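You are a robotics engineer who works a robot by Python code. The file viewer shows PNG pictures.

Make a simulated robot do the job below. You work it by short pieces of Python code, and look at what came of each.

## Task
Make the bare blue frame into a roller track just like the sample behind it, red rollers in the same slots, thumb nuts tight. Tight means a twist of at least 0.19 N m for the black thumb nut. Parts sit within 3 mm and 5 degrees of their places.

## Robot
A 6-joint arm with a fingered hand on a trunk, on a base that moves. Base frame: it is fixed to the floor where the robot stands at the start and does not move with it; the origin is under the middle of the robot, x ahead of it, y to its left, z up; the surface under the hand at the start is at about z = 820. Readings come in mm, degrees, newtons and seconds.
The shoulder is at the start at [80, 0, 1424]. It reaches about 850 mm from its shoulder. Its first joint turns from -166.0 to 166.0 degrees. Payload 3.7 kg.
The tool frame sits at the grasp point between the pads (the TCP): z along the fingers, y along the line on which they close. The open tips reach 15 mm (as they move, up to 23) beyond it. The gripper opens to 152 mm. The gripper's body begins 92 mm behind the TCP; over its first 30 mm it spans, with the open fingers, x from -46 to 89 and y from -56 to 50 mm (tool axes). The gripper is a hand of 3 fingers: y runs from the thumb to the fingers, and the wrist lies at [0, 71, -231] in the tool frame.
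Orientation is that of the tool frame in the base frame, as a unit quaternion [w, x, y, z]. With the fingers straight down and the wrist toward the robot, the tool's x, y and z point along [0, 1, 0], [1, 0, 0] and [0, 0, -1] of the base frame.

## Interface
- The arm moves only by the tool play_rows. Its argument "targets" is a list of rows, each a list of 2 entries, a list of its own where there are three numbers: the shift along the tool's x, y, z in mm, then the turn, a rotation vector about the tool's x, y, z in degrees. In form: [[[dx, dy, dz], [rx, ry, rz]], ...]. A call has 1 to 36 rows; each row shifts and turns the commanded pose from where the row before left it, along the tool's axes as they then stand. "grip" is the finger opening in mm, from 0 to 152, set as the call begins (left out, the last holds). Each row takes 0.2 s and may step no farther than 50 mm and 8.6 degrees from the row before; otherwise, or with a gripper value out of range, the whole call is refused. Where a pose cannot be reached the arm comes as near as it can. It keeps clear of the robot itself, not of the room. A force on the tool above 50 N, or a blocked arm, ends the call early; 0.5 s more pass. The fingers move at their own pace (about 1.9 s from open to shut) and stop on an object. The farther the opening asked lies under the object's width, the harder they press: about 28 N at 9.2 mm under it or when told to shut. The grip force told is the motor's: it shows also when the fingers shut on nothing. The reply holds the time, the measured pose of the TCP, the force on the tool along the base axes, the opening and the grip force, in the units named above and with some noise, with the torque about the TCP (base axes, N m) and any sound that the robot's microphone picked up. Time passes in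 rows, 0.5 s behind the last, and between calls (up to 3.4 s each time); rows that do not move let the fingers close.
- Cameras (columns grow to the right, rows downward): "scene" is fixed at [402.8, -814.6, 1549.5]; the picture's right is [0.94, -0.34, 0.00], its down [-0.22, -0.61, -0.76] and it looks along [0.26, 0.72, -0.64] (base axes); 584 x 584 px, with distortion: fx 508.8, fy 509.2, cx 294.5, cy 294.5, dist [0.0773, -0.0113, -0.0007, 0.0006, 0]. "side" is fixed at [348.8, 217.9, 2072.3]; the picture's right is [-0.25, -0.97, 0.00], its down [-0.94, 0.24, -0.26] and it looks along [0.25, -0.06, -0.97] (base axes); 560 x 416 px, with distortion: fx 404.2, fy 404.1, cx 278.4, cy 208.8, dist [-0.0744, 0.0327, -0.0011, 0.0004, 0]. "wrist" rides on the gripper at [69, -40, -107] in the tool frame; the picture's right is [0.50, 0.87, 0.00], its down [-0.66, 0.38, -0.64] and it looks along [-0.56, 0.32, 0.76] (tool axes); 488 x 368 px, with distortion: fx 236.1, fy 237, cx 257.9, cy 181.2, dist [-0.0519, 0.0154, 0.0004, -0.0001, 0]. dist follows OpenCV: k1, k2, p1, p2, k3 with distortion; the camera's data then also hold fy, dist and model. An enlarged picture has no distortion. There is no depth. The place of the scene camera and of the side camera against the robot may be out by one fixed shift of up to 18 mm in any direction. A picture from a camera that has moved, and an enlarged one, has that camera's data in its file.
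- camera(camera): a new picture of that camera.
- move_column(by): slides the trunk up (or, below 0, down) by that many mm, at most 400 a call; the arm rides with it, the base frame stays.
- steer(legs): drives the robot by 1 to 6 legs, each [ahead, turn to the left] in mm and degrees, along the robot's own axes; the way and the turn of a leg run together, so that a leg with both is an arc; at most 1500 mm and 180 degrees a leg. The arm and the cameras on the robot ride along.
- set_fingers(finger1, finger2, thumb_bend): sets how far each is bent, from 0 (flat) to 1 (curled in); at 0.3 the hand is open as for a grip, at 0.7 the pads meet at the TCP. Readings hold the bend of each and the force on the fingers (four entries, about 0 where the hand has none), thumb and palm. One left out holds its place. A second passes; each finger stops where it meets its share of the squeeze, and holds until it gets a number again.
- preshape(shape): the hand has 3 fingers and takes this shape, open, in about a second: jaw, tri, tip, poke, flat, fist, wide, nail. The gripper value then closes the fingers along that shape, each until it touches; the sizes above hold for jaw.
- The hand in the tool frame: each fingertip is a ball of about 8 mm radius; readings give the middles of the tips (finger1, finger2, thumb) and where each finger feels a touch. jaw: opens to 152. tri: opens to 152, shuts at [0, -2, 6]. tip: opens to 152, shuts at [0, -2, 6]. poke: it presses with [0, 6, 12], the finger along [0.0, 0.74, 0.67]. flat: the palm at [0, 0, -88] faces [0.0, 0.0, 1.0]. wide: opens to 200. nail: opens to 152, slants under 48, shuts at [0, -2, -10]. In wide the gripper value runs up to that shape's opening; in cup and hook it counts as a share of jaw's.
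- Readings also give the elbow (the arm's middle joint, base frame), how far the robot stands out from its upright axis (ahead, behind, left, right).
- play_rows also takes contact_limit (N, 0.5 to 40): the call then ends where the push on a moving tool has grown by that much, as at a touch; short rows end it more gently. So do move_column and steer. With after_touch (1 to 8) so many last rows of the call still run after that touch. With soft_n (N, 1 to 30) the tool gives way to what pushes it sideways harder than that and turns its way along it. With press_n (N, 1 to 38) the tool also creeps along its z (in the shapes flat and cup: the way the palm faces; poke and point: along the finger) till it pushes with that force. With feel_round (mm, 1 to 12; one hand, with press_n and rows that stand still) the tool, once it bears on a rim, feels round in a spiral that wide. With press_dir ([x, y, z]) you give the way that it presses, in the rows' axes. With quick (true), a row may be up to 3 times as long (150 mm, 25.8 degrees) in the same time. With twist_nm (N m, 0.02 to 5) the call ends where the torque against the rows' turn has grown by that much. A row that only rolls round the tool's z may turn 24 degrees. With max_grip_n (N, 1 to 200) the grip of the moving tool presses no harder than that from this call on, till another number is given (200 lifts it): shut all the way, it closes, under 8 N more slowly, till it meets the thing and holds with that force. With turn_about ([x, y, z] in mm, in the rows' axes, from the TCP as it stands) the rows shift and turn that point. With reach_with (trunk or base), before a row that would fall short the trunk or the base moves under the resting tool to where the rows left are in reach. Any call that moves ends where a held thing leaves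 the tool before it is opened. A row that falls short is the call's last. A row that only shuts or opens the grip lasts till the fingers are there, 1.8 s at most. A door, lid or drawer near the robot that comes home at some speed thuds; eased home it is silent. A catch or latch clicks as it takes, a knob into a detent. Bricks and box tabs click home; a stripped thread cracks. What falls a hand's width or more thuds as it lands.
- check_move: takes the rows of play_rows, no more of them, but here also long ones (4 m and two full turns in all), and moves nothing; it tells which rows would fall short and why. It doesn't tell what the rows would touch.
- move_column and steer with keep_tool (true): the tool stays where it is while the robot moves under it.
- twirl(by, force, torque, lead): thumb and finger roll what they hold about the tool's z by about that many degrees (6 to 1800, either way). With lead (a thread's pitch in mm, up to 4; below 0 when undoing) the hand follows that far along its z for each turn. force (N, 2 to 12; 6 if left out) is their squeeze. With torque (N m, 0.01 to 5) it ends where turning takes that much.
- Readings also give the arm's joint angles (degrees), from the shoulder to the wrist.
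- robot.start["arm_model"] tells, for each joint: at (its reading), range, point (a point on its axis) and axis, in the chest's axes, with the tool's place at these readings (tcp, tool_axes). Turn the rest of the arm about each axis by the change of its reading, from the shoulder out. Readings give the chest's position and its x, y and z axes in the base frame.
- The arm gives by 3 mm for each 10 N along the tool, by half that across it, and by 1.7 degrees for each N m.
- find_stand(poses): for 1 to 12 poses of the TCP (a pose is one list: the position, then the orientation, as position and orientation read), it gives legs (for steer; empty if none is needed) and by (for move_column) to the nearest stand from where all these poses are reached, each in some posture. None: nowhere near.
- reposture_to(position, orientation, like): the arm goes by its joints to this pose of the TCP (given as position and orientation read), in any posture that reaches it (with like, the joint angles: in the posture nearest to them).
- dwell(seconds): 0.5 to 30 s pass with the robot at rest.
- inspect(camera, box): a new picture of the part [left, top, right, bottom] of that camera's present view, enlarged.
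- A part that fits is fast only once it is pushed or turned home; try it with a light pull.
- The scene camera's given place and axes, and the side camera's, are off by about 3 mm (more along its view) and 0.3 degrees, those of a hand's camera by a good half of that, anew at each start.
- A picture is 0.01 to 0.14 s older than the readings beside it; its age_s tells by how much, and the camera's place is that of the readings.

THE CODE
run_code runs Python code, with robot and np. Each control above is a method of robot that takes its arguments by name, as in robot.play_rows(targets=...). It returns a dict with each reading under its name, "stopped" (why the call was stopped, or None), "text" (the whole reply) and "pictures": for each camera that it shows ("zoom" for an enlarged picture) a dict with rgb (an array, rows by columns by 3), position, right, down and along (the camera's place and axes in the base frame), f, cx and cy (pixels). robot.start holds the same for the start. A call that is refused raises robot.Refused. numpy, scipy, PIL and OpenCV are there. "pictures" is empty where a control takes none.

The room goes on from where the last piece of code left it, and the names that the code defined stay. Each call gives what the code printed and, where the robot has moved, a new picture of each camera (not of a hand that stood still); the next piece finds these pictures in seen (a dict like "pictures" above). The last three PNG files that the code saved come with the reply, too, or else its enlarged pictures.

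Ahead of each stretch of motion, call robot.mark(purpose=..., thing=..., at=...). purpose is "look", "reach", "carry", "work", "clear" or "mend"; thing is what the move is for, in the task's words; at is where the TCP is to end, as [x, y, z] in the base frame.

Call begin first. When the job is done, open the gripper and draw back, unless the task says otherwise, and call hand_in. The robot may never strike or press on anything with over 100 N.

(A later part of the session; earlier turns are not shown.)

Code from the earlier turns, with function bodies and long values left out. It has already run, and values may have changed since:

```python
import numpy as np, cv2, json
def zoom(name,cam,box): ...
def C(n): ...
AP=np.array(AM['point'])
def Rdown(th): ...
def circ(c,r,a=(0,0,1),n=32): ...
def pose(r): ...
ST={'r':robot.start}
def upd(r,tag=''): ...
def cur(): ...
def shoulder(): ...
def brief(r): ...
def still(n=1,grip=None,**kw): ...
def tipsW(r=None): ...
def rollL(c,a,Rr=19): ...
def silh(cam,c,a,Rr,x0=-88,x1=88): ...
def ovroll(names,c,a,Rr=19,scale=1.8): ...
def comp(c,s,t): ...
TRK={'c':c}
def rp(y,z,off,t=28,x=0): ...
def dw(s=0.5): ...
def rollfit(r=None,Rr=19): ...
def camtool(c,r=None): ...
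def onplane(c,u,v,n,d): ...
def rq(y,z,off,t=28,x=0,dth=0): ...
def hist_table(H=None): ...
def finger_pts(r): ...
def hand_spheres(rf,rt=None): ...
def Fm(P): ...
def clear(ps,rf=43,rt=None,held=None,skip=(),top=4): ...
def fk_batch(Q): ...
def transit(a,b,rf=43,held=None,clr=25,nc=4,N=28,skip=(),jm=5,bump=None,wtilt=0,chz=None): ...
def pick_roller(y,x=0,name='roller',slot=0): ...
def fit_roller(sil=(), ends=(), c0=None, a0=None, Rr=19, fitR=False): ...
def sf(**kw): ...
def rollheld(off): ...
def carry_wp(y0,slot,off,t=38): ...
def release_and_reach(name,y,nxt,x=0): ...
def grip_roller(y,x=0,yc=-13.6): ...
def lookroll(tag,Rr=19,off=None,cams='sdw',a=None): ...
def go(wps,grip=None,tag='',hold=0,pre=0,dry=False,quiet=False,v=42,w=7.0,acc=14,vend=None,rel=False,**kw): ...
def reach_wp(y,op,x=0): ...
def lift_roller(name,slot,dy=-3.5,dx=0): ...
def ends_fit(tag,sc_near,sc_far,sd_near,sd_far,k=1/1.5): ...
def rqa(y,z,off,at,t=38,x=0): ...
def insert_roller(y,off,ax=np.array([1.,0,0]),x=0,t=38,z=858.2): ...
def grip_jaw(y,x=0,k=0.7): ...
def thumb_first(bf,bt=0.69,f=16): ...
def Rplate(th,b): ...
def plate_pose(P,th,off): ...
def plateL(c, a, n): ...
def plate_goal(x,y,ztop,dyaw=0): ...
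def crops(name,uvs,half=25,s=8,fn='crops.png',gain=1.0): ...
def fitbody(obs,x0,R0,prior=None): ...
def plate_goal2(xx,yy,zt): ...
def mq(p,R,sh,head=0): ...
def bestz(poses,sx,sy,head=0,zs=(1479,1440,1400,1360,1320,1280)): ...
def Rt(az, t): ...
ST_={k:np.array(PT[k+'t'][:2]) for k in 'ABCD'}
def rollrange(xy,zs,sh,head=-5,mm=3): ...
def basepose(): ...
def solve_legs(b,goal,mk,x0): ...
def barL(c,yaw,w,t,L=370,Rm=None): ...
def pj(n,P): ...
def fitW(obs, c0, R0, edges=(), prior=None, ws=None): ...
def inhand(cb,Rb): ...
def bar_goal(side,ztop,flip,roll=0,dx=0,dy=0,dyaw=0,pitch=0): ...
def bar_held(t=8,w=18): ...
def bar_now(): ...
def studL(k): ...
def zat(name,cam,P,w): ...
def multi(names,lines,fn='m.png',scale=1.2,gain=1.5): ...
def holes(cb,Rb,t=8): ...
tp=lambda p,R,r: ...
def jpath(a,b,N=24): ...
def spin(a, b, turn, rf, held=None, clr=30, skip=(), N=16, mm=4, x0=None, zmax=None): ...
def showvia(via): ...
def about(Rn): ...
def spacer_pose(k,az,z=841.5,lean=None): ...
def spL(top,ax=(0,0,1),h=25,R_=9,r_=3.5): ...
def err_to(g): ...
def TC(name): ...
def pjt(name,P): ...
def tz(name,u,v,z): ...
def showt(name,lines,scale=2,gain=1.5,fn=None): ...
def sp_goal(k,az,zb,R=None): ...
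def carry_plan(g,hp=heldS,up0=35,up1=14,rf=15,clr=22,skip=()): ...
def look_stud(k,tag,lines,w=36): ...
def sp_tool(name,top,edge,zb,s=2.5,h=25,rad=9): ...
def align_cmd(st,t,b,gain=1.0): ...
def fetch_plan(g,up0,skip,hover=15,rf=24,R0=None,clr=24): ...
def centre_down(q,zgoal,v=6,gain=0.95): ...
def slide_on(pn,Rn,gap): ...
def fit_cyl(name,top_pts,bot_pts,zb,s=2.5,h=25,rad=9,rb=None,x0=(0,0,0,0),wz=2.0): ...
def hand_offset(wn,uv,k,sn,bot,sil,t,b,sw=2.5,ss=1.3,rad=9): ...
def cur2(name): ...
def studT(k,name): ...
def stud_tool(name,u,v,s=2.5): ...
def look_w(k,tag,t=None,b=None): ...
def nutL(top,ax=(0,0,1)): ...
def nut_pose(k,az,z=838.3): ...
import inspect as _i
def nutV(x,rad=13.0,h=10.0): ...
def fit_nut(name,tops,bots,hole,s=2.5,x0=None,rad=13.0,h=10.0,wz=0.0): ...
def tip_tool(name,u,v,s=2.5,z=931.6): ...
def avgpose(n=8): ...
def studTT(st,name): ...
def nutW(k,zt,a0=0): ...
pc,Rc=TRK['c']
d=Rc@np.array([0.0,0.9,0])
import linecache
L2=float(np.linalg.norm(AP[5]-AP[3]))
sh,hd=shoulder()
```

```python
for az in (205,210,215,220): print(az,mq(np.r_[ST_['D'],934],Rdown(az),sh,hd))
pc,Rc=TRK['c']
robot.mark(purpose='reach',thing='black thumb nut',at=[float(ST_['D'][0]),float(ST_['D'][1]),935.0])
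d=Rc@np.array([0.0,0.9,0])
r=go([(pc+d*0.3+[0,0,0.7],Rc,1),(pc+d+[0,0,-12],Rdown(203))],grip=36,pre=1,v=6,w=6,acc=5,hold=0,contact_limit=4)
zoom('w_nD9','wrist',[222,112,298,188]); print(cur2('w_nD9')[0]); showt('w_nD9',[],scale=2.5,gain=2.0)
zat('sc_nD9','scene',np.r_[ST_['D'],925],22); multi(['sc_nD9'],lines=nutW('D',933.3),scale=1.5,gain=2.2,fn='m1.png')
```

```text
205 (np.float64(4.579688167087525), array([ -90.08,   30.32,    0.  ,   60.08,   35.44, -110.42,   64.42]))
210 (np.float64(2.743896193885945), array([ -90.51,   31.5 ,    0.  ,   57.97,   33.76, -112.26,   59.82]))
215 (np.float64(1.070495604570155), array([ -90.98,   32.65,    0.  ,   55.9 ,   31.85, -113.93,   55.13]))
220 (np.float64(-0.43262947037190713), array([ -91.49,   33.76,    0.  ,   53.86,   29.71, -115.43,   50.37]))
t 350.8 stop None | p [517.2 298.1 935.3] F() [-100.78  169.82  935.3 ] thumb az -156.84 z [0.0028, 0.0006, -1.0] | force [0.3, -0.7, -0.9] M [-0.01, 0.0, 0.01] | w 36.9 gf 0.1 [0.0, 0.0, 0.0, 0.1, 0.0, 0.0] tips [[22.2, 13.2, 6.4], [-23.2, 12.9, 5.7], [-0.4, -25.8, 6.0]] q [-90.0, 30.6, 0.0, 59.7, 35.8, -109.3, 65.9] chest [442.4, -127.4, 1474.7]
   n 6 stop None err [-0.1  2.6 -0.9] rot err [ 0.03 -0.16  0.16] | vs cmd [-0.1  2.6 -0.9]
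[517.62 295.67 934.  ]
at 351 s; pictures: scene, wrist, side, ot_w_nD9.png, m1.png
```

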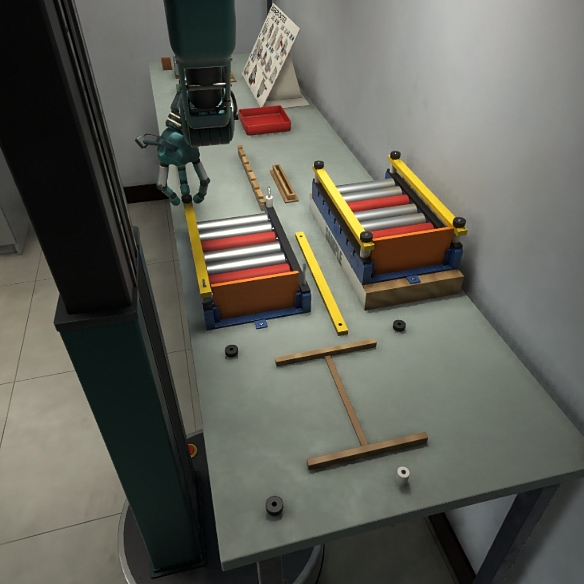

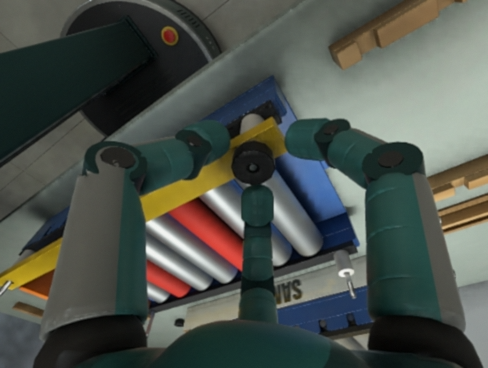

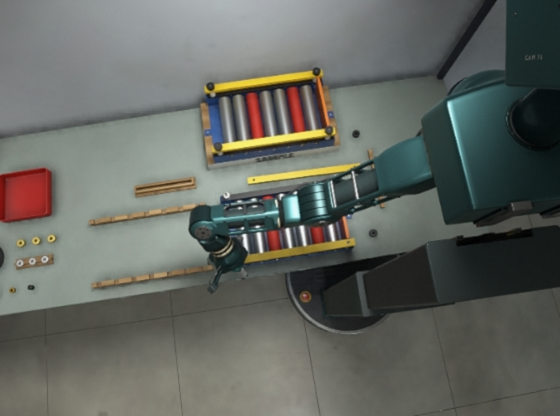

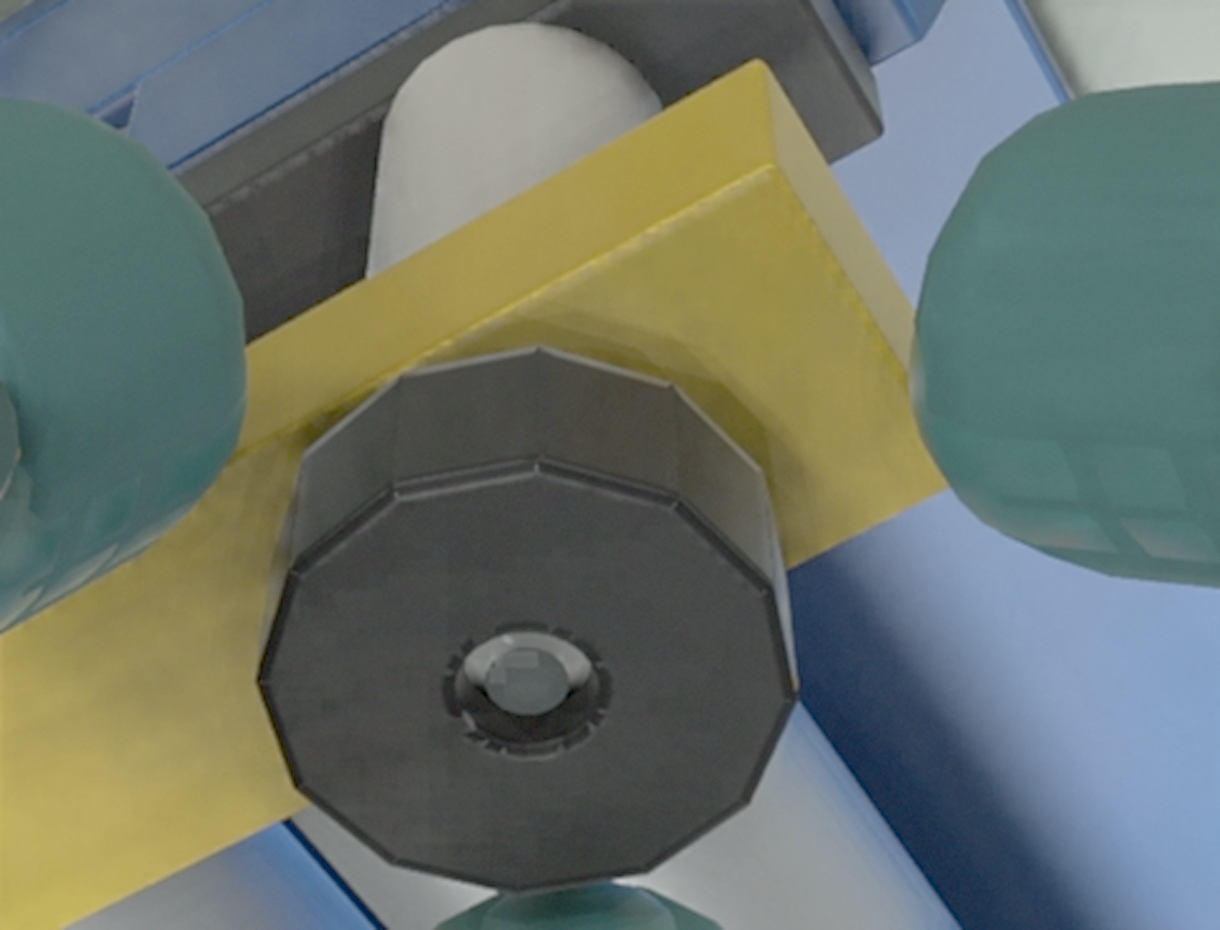

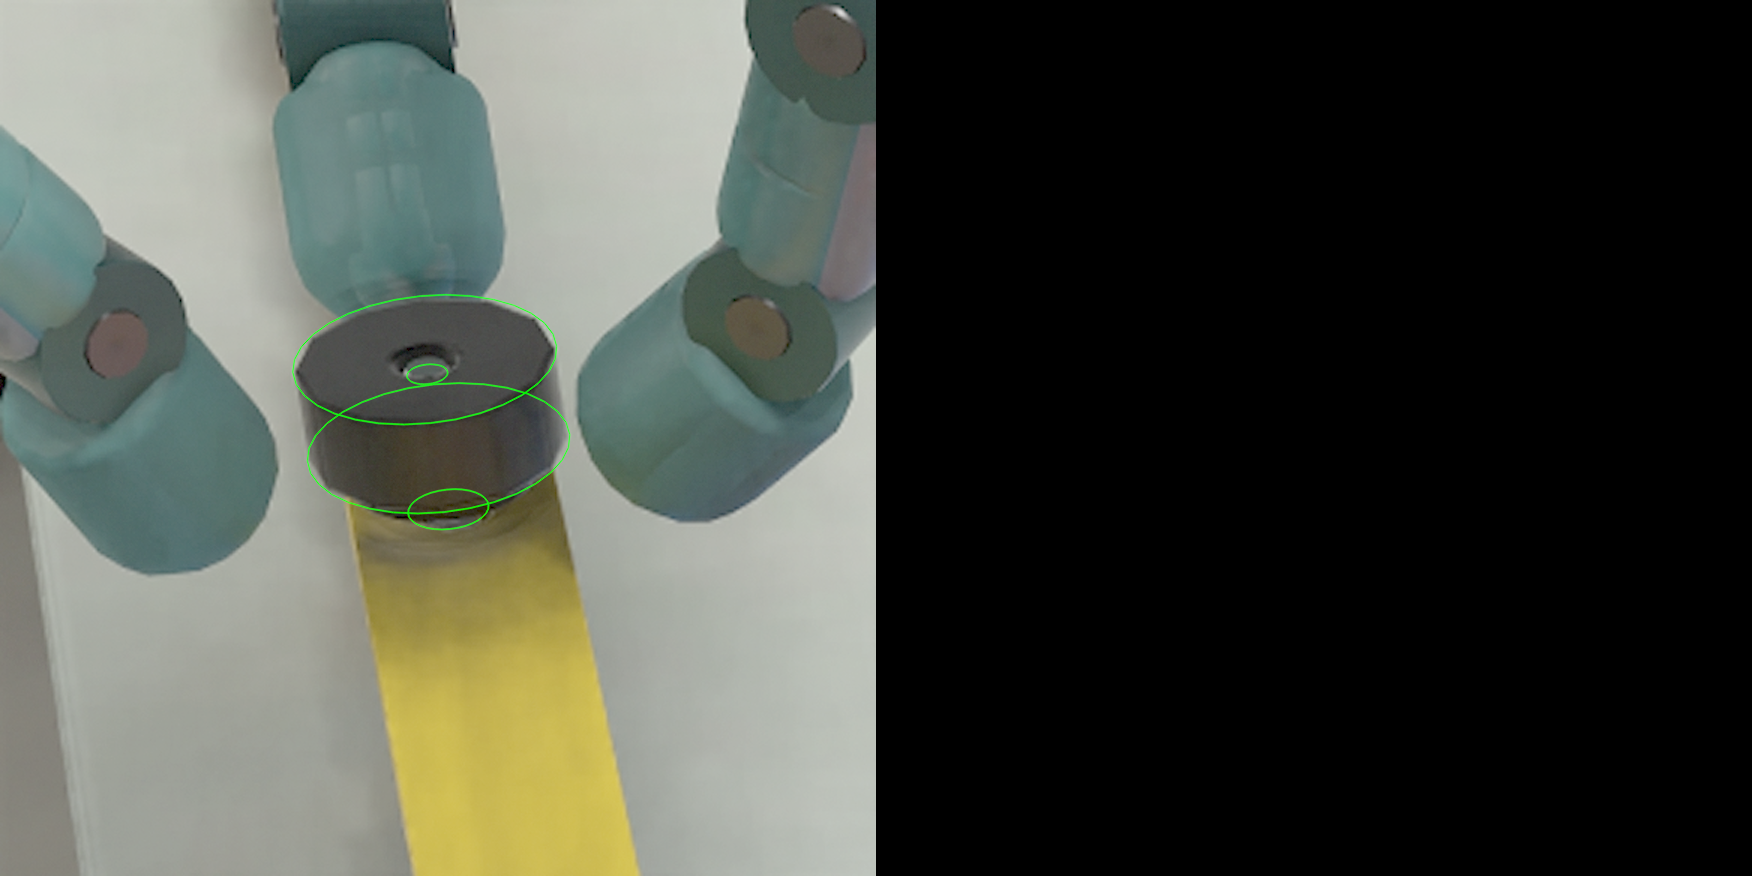

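```python
tops=[(538,460),(676,497),(772,587),(797,692),(750,800),(648,872),(520,890),(392,862),(298,788),(259,682),(291,571),(394,490)]
nc,nax,NL=fit_nut('w_nD9',tops,[(540,347),(673,383),(400,377)],[(528,688)],x0=(0,0,1))
print(tz('w_nD9',(528+.5)/2.5-.5,(688+.5)/2.5-.5,1.5))
```

```text
top [-3.18 -0.72  3.31] axis [-0.1 -0.6] collar bottom [-3.21 -0.86 16.31] rms px 0.59
[-1.94 -1.42  1.5 ]
at 351 s; pictures: none, as the robot has not moved
```

```python
robot.mark(purpose='work',thing='black thumb nut',at=[float(ST_['D'][0]),float(ST_['D'][1]),933.0])
r=upd(robot.play_rows(targets=[[[-1.2,-0.5,0],[0,0,0]],[[-1.0,-0.4,0],[0,0,0]],[[0,0,0],[0,0,0]]],grip=0,max_grip_n=8)); brief(r); print(r['touch'])
zoom('w_nD10','wrist',[222,112,298,188]); showt('w_nD10',[],scale=2,gain=2.0)
```

```text
t 351.9 stop None | p [517.9 292.9 936.1] F() [-99.61 164.71 936.1 ] thumb az -157.00 z [0.0028, 0.0006, -1.0] | force [-1.2, 0.7, 0.1] M [0.02, -0.01, 0.0] | w 20.5 gf 7.7 [1.5, 0.8, 0.1, 0.0, 1.7, 0.0] tips [[16.1, 10.3, 6.8], [-17.6, 9.6, 6.1], [-0.3, -19.6, 5.2]] q [-89.9, 29.8, 0.0, 61.3, 35.9, -110.0, 66.4] chest [442.2, -127.2, 1474.7]
[[11.0, 6.7, 6.8], [-11.5, 4.9, 6.2], [-1.4, -12.3, 6.3]]
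at 352 s; pictures: scene, wrist, side, ot_w_nD10.png
```

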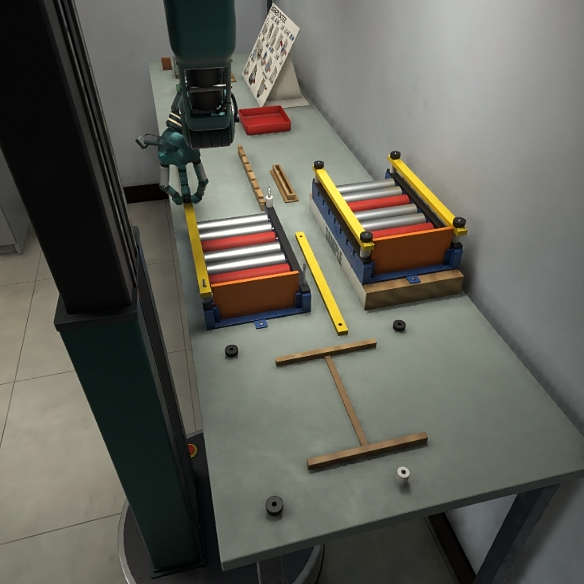

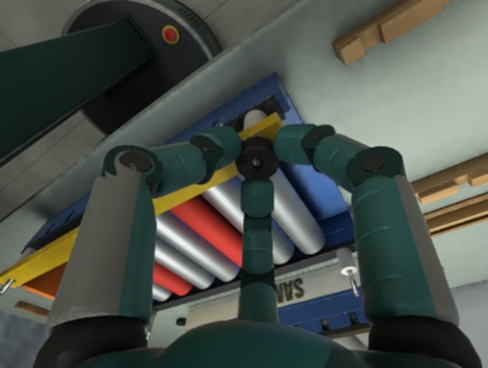

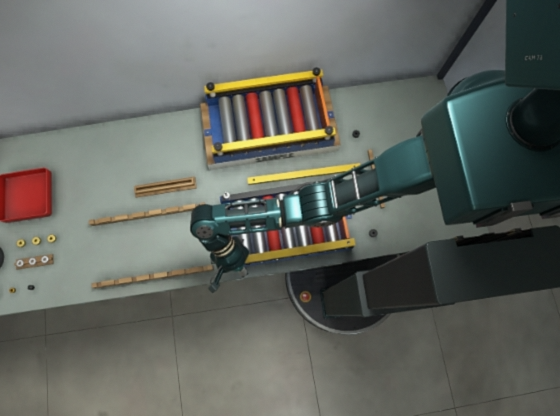

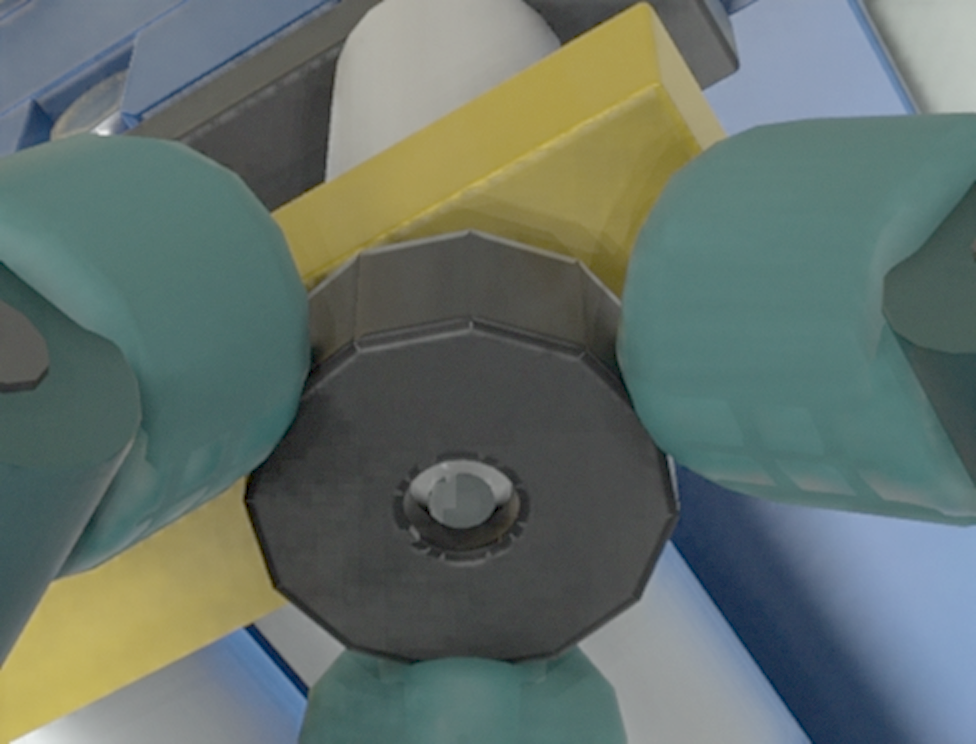

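```python
def rolls(a,prof=(0.08,0.15,0.18,0.18,0.18,0.15,0.08)): return [[[0,0,0],[0,0,float(a*f/sum(prof))]] for f in prof]
r=upd(robot.play_rows(targets=rolls(98),press_n=2,twist_nm=0.15)); brief(r); print(r['touch'],r['text'][-300:])
zoom('w_nD11','wrist',[222,112,298,188]); showt('w_nD11',[],scale=2,gain=2.0)
zat('sc_nD11','scene',np.r_[ST_['D'],925],22); multi(['sc_nD11'],lines=nutW('D',933.3),scale=1.5,gain=2.2,fn='m1.png')
```

```text
t 353.8 stop None | p [517.2 294.9 935. ] F() [-100.49  166.64  935.  ] thumb az 104.82 z [-0.0037, -0.0025, -1.0] | force [-0.2, 1.1, 1.6] M [0.02, 0.05, 0.02] | w 20.9 gf 7.9 [7.1, 7.2, 0.0, 0.1, 7.8, 0.0] tips [[15.5, 8.8, 6.2], [-15.4, 8.2, 6.0], [0.3, -16.9, 5.2]] q [-95.0, 11.1, 0.0, 90.5, 12.6, -63.5, 161.1] chest [442.4, -127.4, 1474.7]
[[10.7, 7.2, 6.2], [-10.8, 5.6, 5.7], [-0.2, -11.3, 5.6]] llow a turn about the tool's z of: [0.0, -110.0]
trunk travel left (down, up): [-836.0, 4.0]
robot x, y, heading: [442.6, -129.3, -7.4]
stands out: [268.0, 268.0, 517.0, 304.0]
chest position: [442.4, -127.4, 1474.7]
chest axes: [[0.9917, -0.1285, 0.0], [0.1285, 0.9917, -0.0002], [0.0, 0.0002, 1.0]]
at 354 s; pictures: scene, wrist, side, ot_w_nD11.png, m1.png
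```

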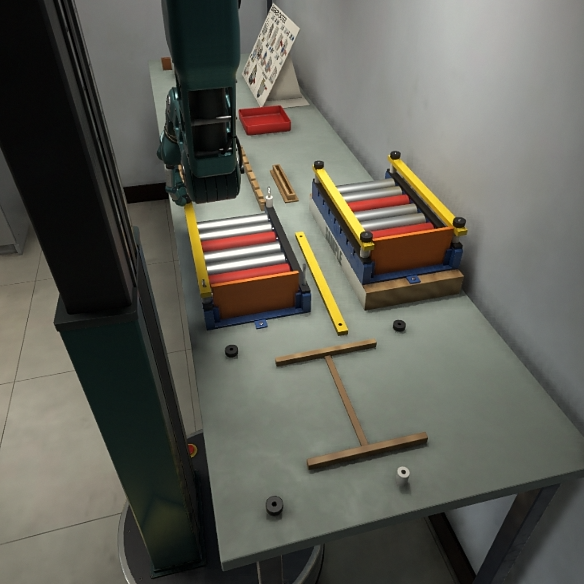

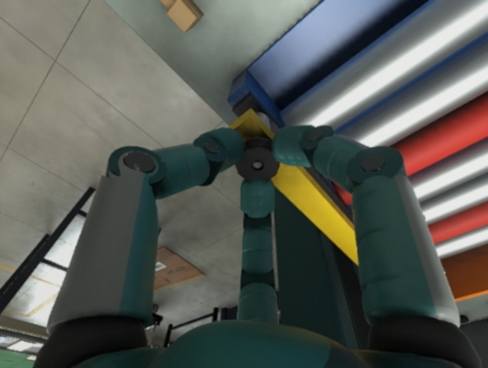

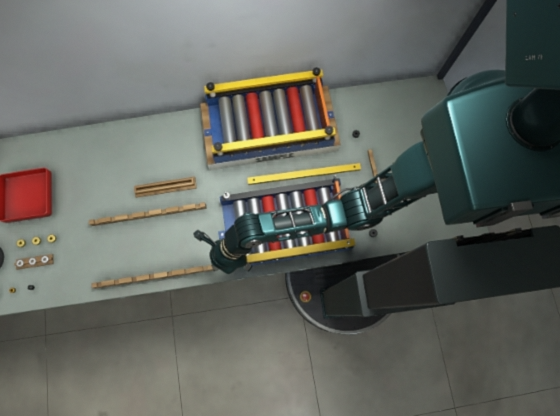

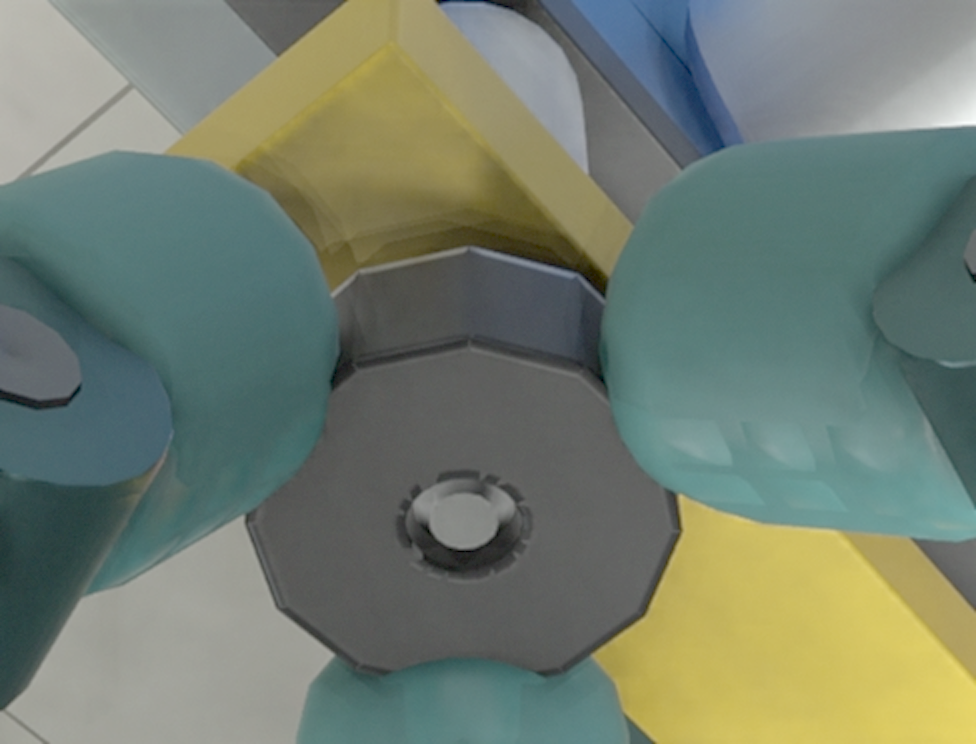

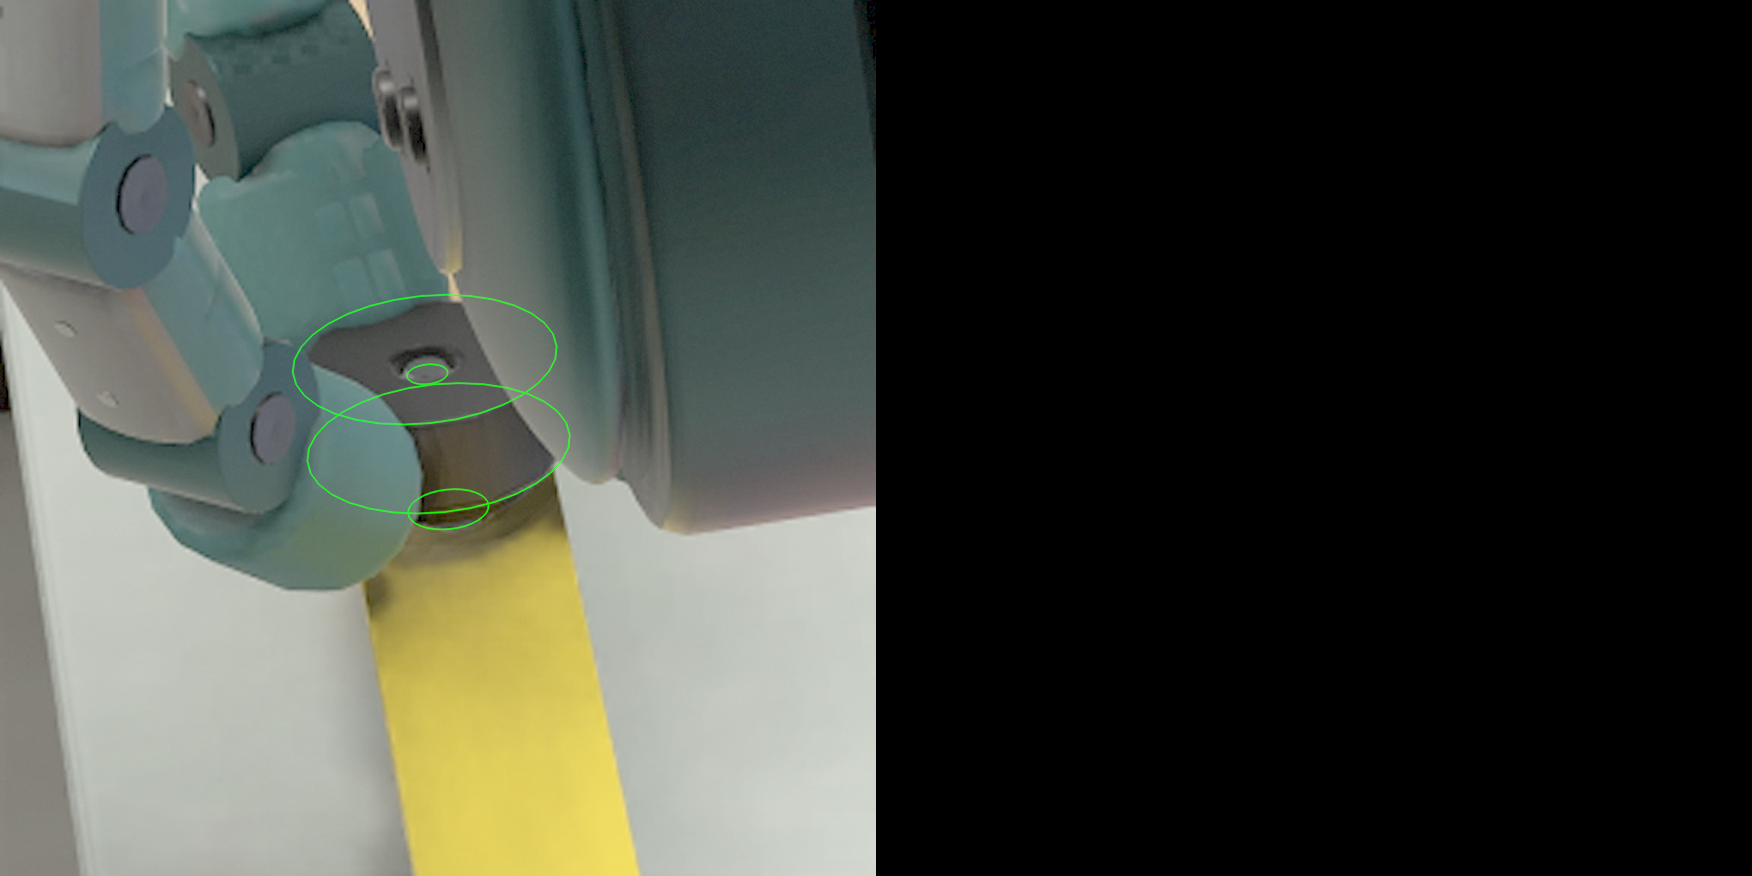

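```python
Z0=[[0,0,0],[0,0,0]]
def azof(r): 
    p,R=pose(r); return np.degrees(np.arctan2(-R[1,1],-R[0,1]))
def line(r,tag): print(tag,'t',r['time_s'],'p',r['position'],'az %.1f'%azof(r),'F',r['ft_force'],'M',r['moment'],'w',r['gripper_width'],r['finger forces'],'tips',r['fingertips'],'stop',r['stopped'],r.get('sound',''))
PF=(0.12,0.19,0.19,0.19,0.19,0.12)
def back(a,dz=0.0,dxy=(0,0),grip=33):
    rows=[Z0]+([[[float(dxy[0]),float(dxy[1]),float(dz)],[0,0,-6.0]]]+rolls(-(a-6),(0.19,0.22,0.22,0.22,0.15)))
    r=upd(robot.play_rows(targets=rows,grip=grip)); line(r,'back'); return r
def fwd(a,tw=0.12,gn=8,prof=PF,pre=1):
    r=upd(robot.play_rows(targets=[Z0]*pre+rolls(a,prof),grip=0,max_grip_n=gn,twist_nm=tw)); line(r,'fwd '); return r
for i in range(3):
    back(98,dz=0.1 if i else -0.3); r=fwd(98)
    if r['stopped']: break
zoom('w_nD12','wrist',[222,112,298,188]); showt('w_nD12',[],scale=2,gain=2.0)
zat('sc_nD12','scene',np.r_[ST_['D'],925],22); multi(['sc_nD11','sc_nD12'],lines=nutW('D',933.3),scale=1.5,gain=2.2,fn='m1.png')
```

```text
back t 356.5 p [516.9, 293.5, 932.9] az -156.7 F [1.0, -0.3, -0.4] M [-0.01, -0.02, -0.01] w 32.4 [0.0, 0.1, 0.1, 0.1, 0.1, 0.0] tips [[21.9, 12.0, 5.7], [-20.6, 11.2, 5.9], [-0.4, -23.5, 6.0]] stop None 
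fwd  t 358.8 p [516.5, 295.1, 933.4] az 105.3 F [1.8, 1.3, 0.0] M [0.01, 0.04, 0.03] w 17.8 [6.7, 7.1, 0.0, 0.0, 7.7, 0.0] tips [[17.0, 9.9, 6.6], [-16.0, 8.9, 6.2], [0.2, -17.3, 7.5]] stop None 
back t 361.6 p [517.9, 293.7, 934.0] az -156.7 F [0.8, 0.2, -1.3] M [-0.04, 0.0, -0.01] w 32.6 [0.0, 0.0, 0.0, 0.0, 0.0, 0.0] tips [[21.6, 12.8, 7.3], [-20.5, 12.4, 5.9], [0.2, -24.8, 6.8]] stop None 
fwd  t 364.0 p [518.1, 294.1, 933.7] az 104.9 F [0.5, -2.3, -0.2] M [-0.04, 0.03, 0.03] w 20.6 [7.7, 7.9, 0.0, 0.0, 5.9, 0.1] tips [[14.8, 9.0, 6.0], [-15.7, 8.3, 6.2], [0.4, -18.1, 5.5]] stop None 
back t 366.7 p [516.6, 295.0, 933.8] az -156.6 F [0.8, -1.0, -0.1] M [-0.02, 0.0, 0.02] w 33.0 [0.0, 0.1, 0.1, 0.1, 0.0, 0.0] tips [[20.6, 12.0, 5.8], [-21.3, 12.2, 5.7], [-0.6, -24.4, 6.0]] stop None 
fwd  t 369.5 p [517.9, 293.8, 934.4] az 105.3 F [-0.8, 1.6, -0.5] M [0.02, 0.01, 0.01] w 20.5 [4.2, 5.8, 0.0, 0.0, 5.3, 0.0] tips [[16.5, 9.0, 6.1], [-16.0, 9.4, 6.5], [0.0, -18.1, 5.7]] stop None
at 370 s; pictures: scene, wrist, side, ot_w_nD12.png, m1.png
```

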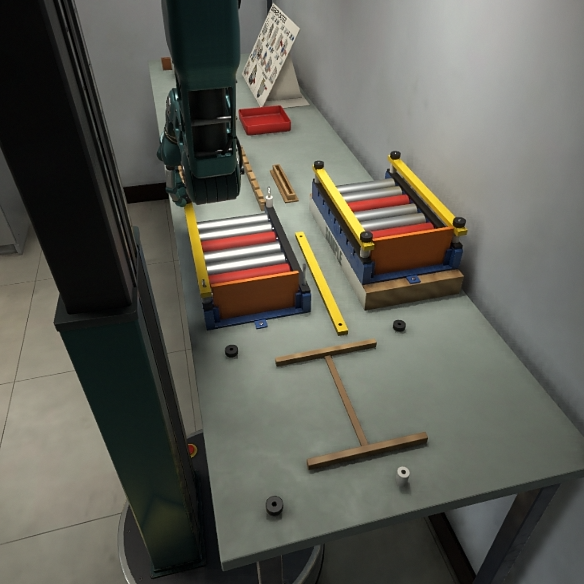

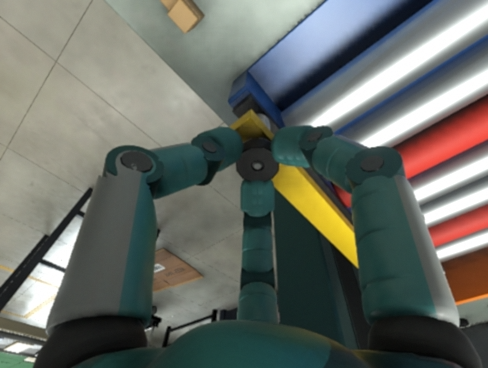

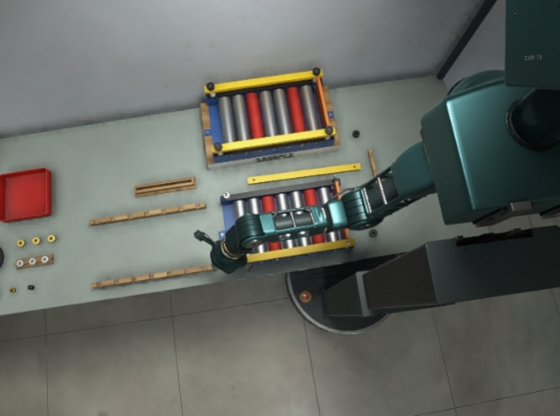

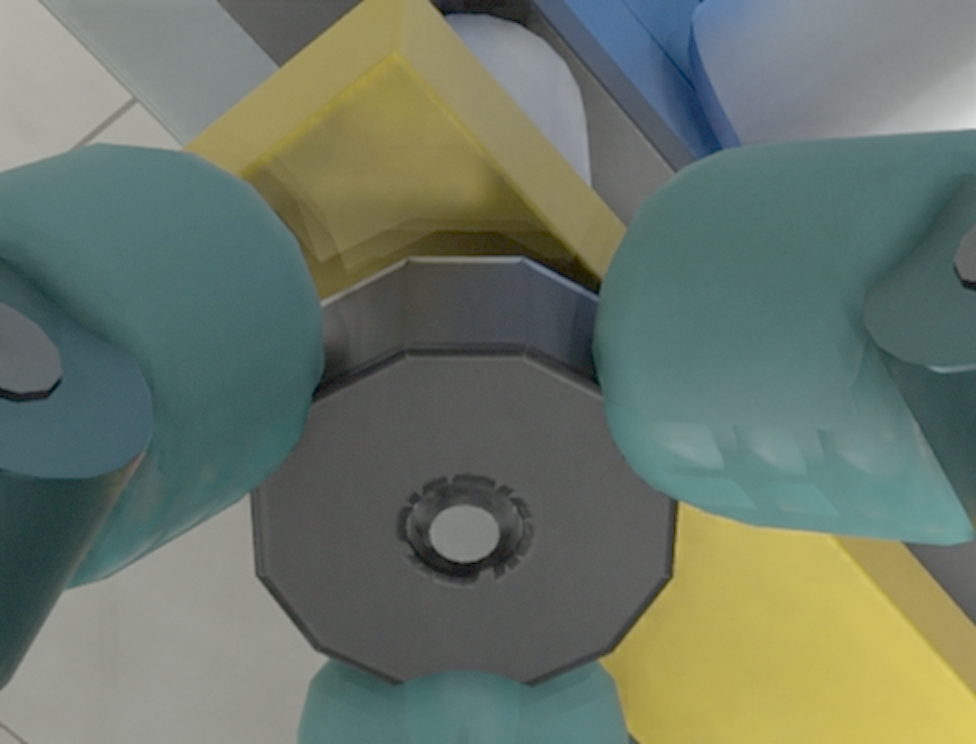

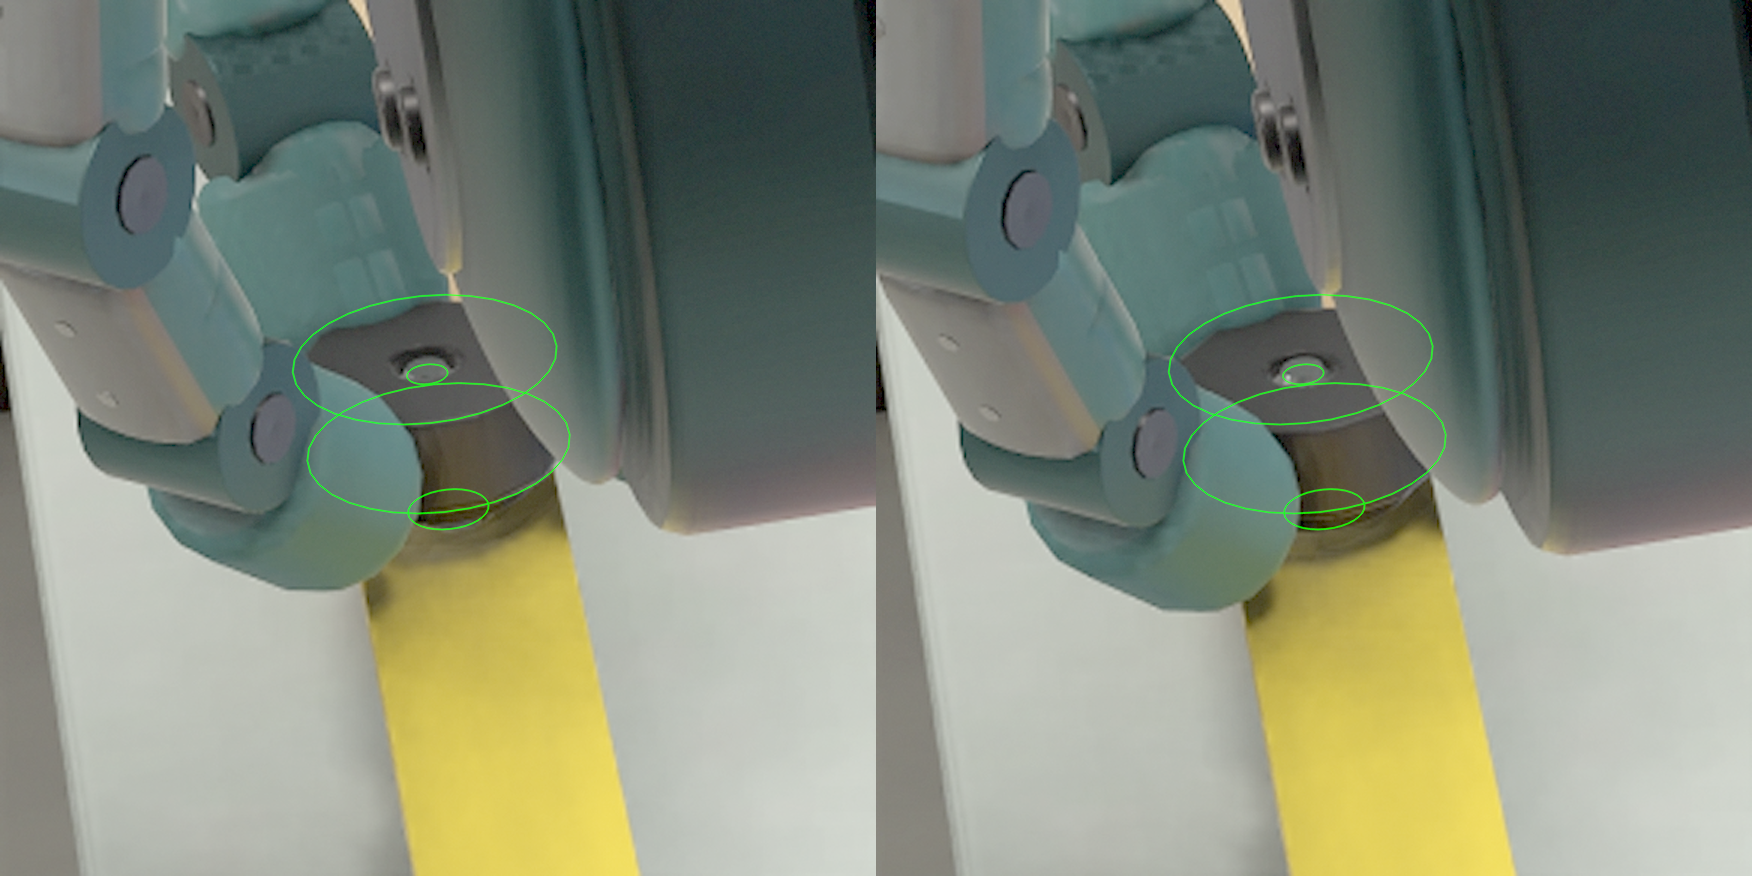

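```python
PF=(0.16,0.23,0.23,0.22,0.16)
def back(a,dz=0.0,dxy=(0,0),grip=32):
    if abs(dz)+abs(dxy[0])+abs(dxy[1])>0: rows=[Z0,[[float(dxy[0]),float(dxy[1]),float(dz)],[0,0,-6.0]]]+rolls(-(a-6),(0.25,)*4 if a-6<=96 else (0.2,)*5)
    else: rows=[Z0]+rolls(-a,PF if a<=104 else (0.2,)*5)
    r=upd(robot.play_rows(targets=rows,grip=grip)); line(r,'back'); return r
def fwd(a,tw=0.12,gn=8,prof=PF,pre=1):
    r=upd(robot.play_rows(targets=[Z0]*pre+rolls(a,prof),grip=0,max_grip_n=gn,twist_nm=tw)); line(r,'fwd '); return r
for i in range(8):
    back(100 if i==0 else 101,dz=0.3 if i==3 else 0); r=fwd(101)
    if r['stopped'] or abs(r['moment'][2])>0.1: break
zoom('w_nD13','wrist',[222,112,298,188]); showt('w_nD13',[],scale=2,gain=2.0)
zat('sc_nD13','scene',np.r_[ST_['D'],925],22); multi(['sc_nD12','sc_nD13'],lines=nutW('D',929.3),scale=1.5,gain=2.2,fn='m1.png')
```

```text
back t 372.1 p [518.4, 291.5, 935.2] az -154.7 F [-0.3, 0.1, -0.3] M [-0.01, 0.0, 0.0] w 32.3 [0.0, 0.1, 0.1, 0.0, 0.0, 0.0] tips [[21.6, 11.9, 5.5], [-20.8, 11.8, 6.2], [0.3, -24.0, 5.6]] stop None 
fwd  t 374.2 p [516.6, 294.1, 934.9] az 104.1 F [-1.3, 2.2, 0.4] M [0.0, 0.03, 0.01] w 19.5 [7.2, 5.8, 0.0, 0.0, 8.3, 0.0] tips [[16.1, 8.8, 6.0], [-14.3, 8.4, 6.0], [-0.4, -17.9, 6.5]] stop None 
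back t 377.4 p [517.1, 292.7, 934.5] az -154.8 F [0.1, -0.8, 1.0] M [-0.03, 0.0, 0.01] w 32.8 [0.1, 0.0, 0.0, 0.0, 0.0, 0.0] tips [[20.4, 12.0, 6.6], [-21.2, 11.8, 5.9], [-0.4, -23.6, 5.8]] stop None 
fwd  t 379.5 p [516.9, 293.3, 934.5] az 103.8 F [-1.3, -2.1, -0.5] M [-0.01, -0.02, 0.01] w 19.8 [7.1, 7.2, 0.0, 0.0, 7.1, 0.0] tips [[15.5, 9.2, 5.8], [-16.1, 8.9, 5.9], [-0.4, -17.9, 5.5]] stop None 
back t 382.1 p [518.5, 295.1, 933.4] az -154.9 F [0.4, -0.2, 0.4] M [0.02, 0.01, -0.02] w 30.9 [0.0, 0.1, 0.0, 0.0, 0.1, 0.0] tips [[20.7, 12.3, 6.4], [-21.2, 11.6, 6.6], [-0.2, -24.5, 5.3]] stop None 
fwd  t 384.4 p [519.0, 293.5, 933.4] az 103.9 F [-0.6, -1.8, -0.5] M [0.02, 0.02, 0.0] w 20.9 [6.0, 7.6, 0.0, 0.0, 6.9, 0.0] tips [[15.3, 9.4, 7.3], [-16.1, 9.3, 6.3], [-0.1, -18.0, 6.6]] stop None 
back t 386.8 p [517.7, 294.8, 931.8] az -154.7 F [0.3, -0.7, 0.0] M [-0.01, -0.01, 0.0] w 31.4 [0.1, 0.0, 0.0, 0.0, 0.0, 0.1] tips [[20.9, 12.4, 6.4], [-20.7, 11.5, 5.7], [-0.7, -24.4, 5.8]] stop None 
fwd  t 388.9 p [518.3, 292.7, 933.1] az 103.9 F [2.7, -3.9, 1.1] M [-0.02, -0.05, 0.01] w 21.4 [7.7, 7.0, 0.0, 0.1, 5.4, 0.1] tips [[15.2, 8.0, 6.4], [-16.3, 10.0, 6.6], [-1.2, -19.3, 4.8]] stop None 
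back t 391.7 p [516.2, 293.6, 932.2] az -154.8 F [0.8, 0.0, -0.2] M [-0.03, 0.01, 0.01] w 32.5 [0.0, 0.0, 0.0, 0.1, 0.1, 0.0] tips [[21.7, 11.3, 5.7], [-20.7, 12.0, 6.0], [0.0, -23.9, 5.9]] stop None 
fwd  t 394.6 p [518.7, 293.5, 933.1] az 104.2 F [0.4, 1.1, 0.8] M [0.01, 0.01, 0.01] w 20.3 [7.2, 7.4, 0.1, 0.0, 6.1, 0.0] tips [[15.0, 8.5, 6.3], [-16.7, 9.2, 6.5], [0.3, -17.9, 5.2]] stop None 
back t 397.8 p [518.5, 294.4, 933.6] az -155.1 F [0.2, -0.1, -0.1] M [-0.05, 0.0, -0.01] w 29.9 [0.0, 0.0, 0.1, 0.0, 0.1, 0.0] tips [[21.3, 11.8, 6.7], [-20.4, 12.3, 6.3], [0.1, -23.8, 6.9]] stop None 
fwd  t 400.1 p [518.1, 294.5, 933.1] az 104.1 F [-1.8, -0.5, -0.2] M [0.01, 0.02, 0.02] w 19.0 [7.4, 7.4, 0.1, 0.0, 7.3, 0.0] tips [[15.2, 8.1, 6.3], [-16.8, 8.9, 5.7], [-1.1, -17.1, 5.5]] stop None 
back t 402.6 p [518.6, 292.5, 932.6] az -154.5 F [-0.5, -0.2, -1.0] M [0.0, -0.01, 0.01] w 30.3 [0.0, 0.1, 0.0, 0.0, 0.0, 0.0] tips [[20.8, 12.3, 6.0], [-21.2, 13.1, 7.9], [0.3, -25.1, 6.1]] stop None 
fwd  t 404.9 p [516.9, 293.0, 932.2] az 104.0 F [-3.6, -0.5, 0.7] M [-0.03, 0.03, 0.04] w 18.2 [7.1, 7.6, 0.1, 0.0, 7.8, 0.0] tips [[15.6, 8.7, 6.3], [-16.0, 9.2, 5.9], [-0.6, -17.2, 6.3]] stop None 
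back t 407.4 p [518.1, 292.9, 933.6] az -154.5 F [0.2, 0.3, -0.2] M [-0.02, 0.02, 0.01] w 30.7 [0.1, 0.0, 0.0, 0.0, 0.1, 0.0] tips [[21.0, 12.4, 7.3], [-21.2, 12.2, 6.4], [-0.8, -24.7, 7.4]] stop None 
fwd  t 409.6 p [517.0, 292.7, 932.3] az 104.0 F [-1.7, -0.8, 0.4] M [0.01, 0.03, 0.02] w 18.9 [6.7, 7.1, 0.0, 0.0, 8.2, 0.1] tips [[14.8, 8.7, 6.2], [-15.3, 9.2, 5.4], [0.2, -17.9, 6.4]] stop None
at 410 s; pictures: scene, wrist, side, ot_w_nD13.png, m1.png
```

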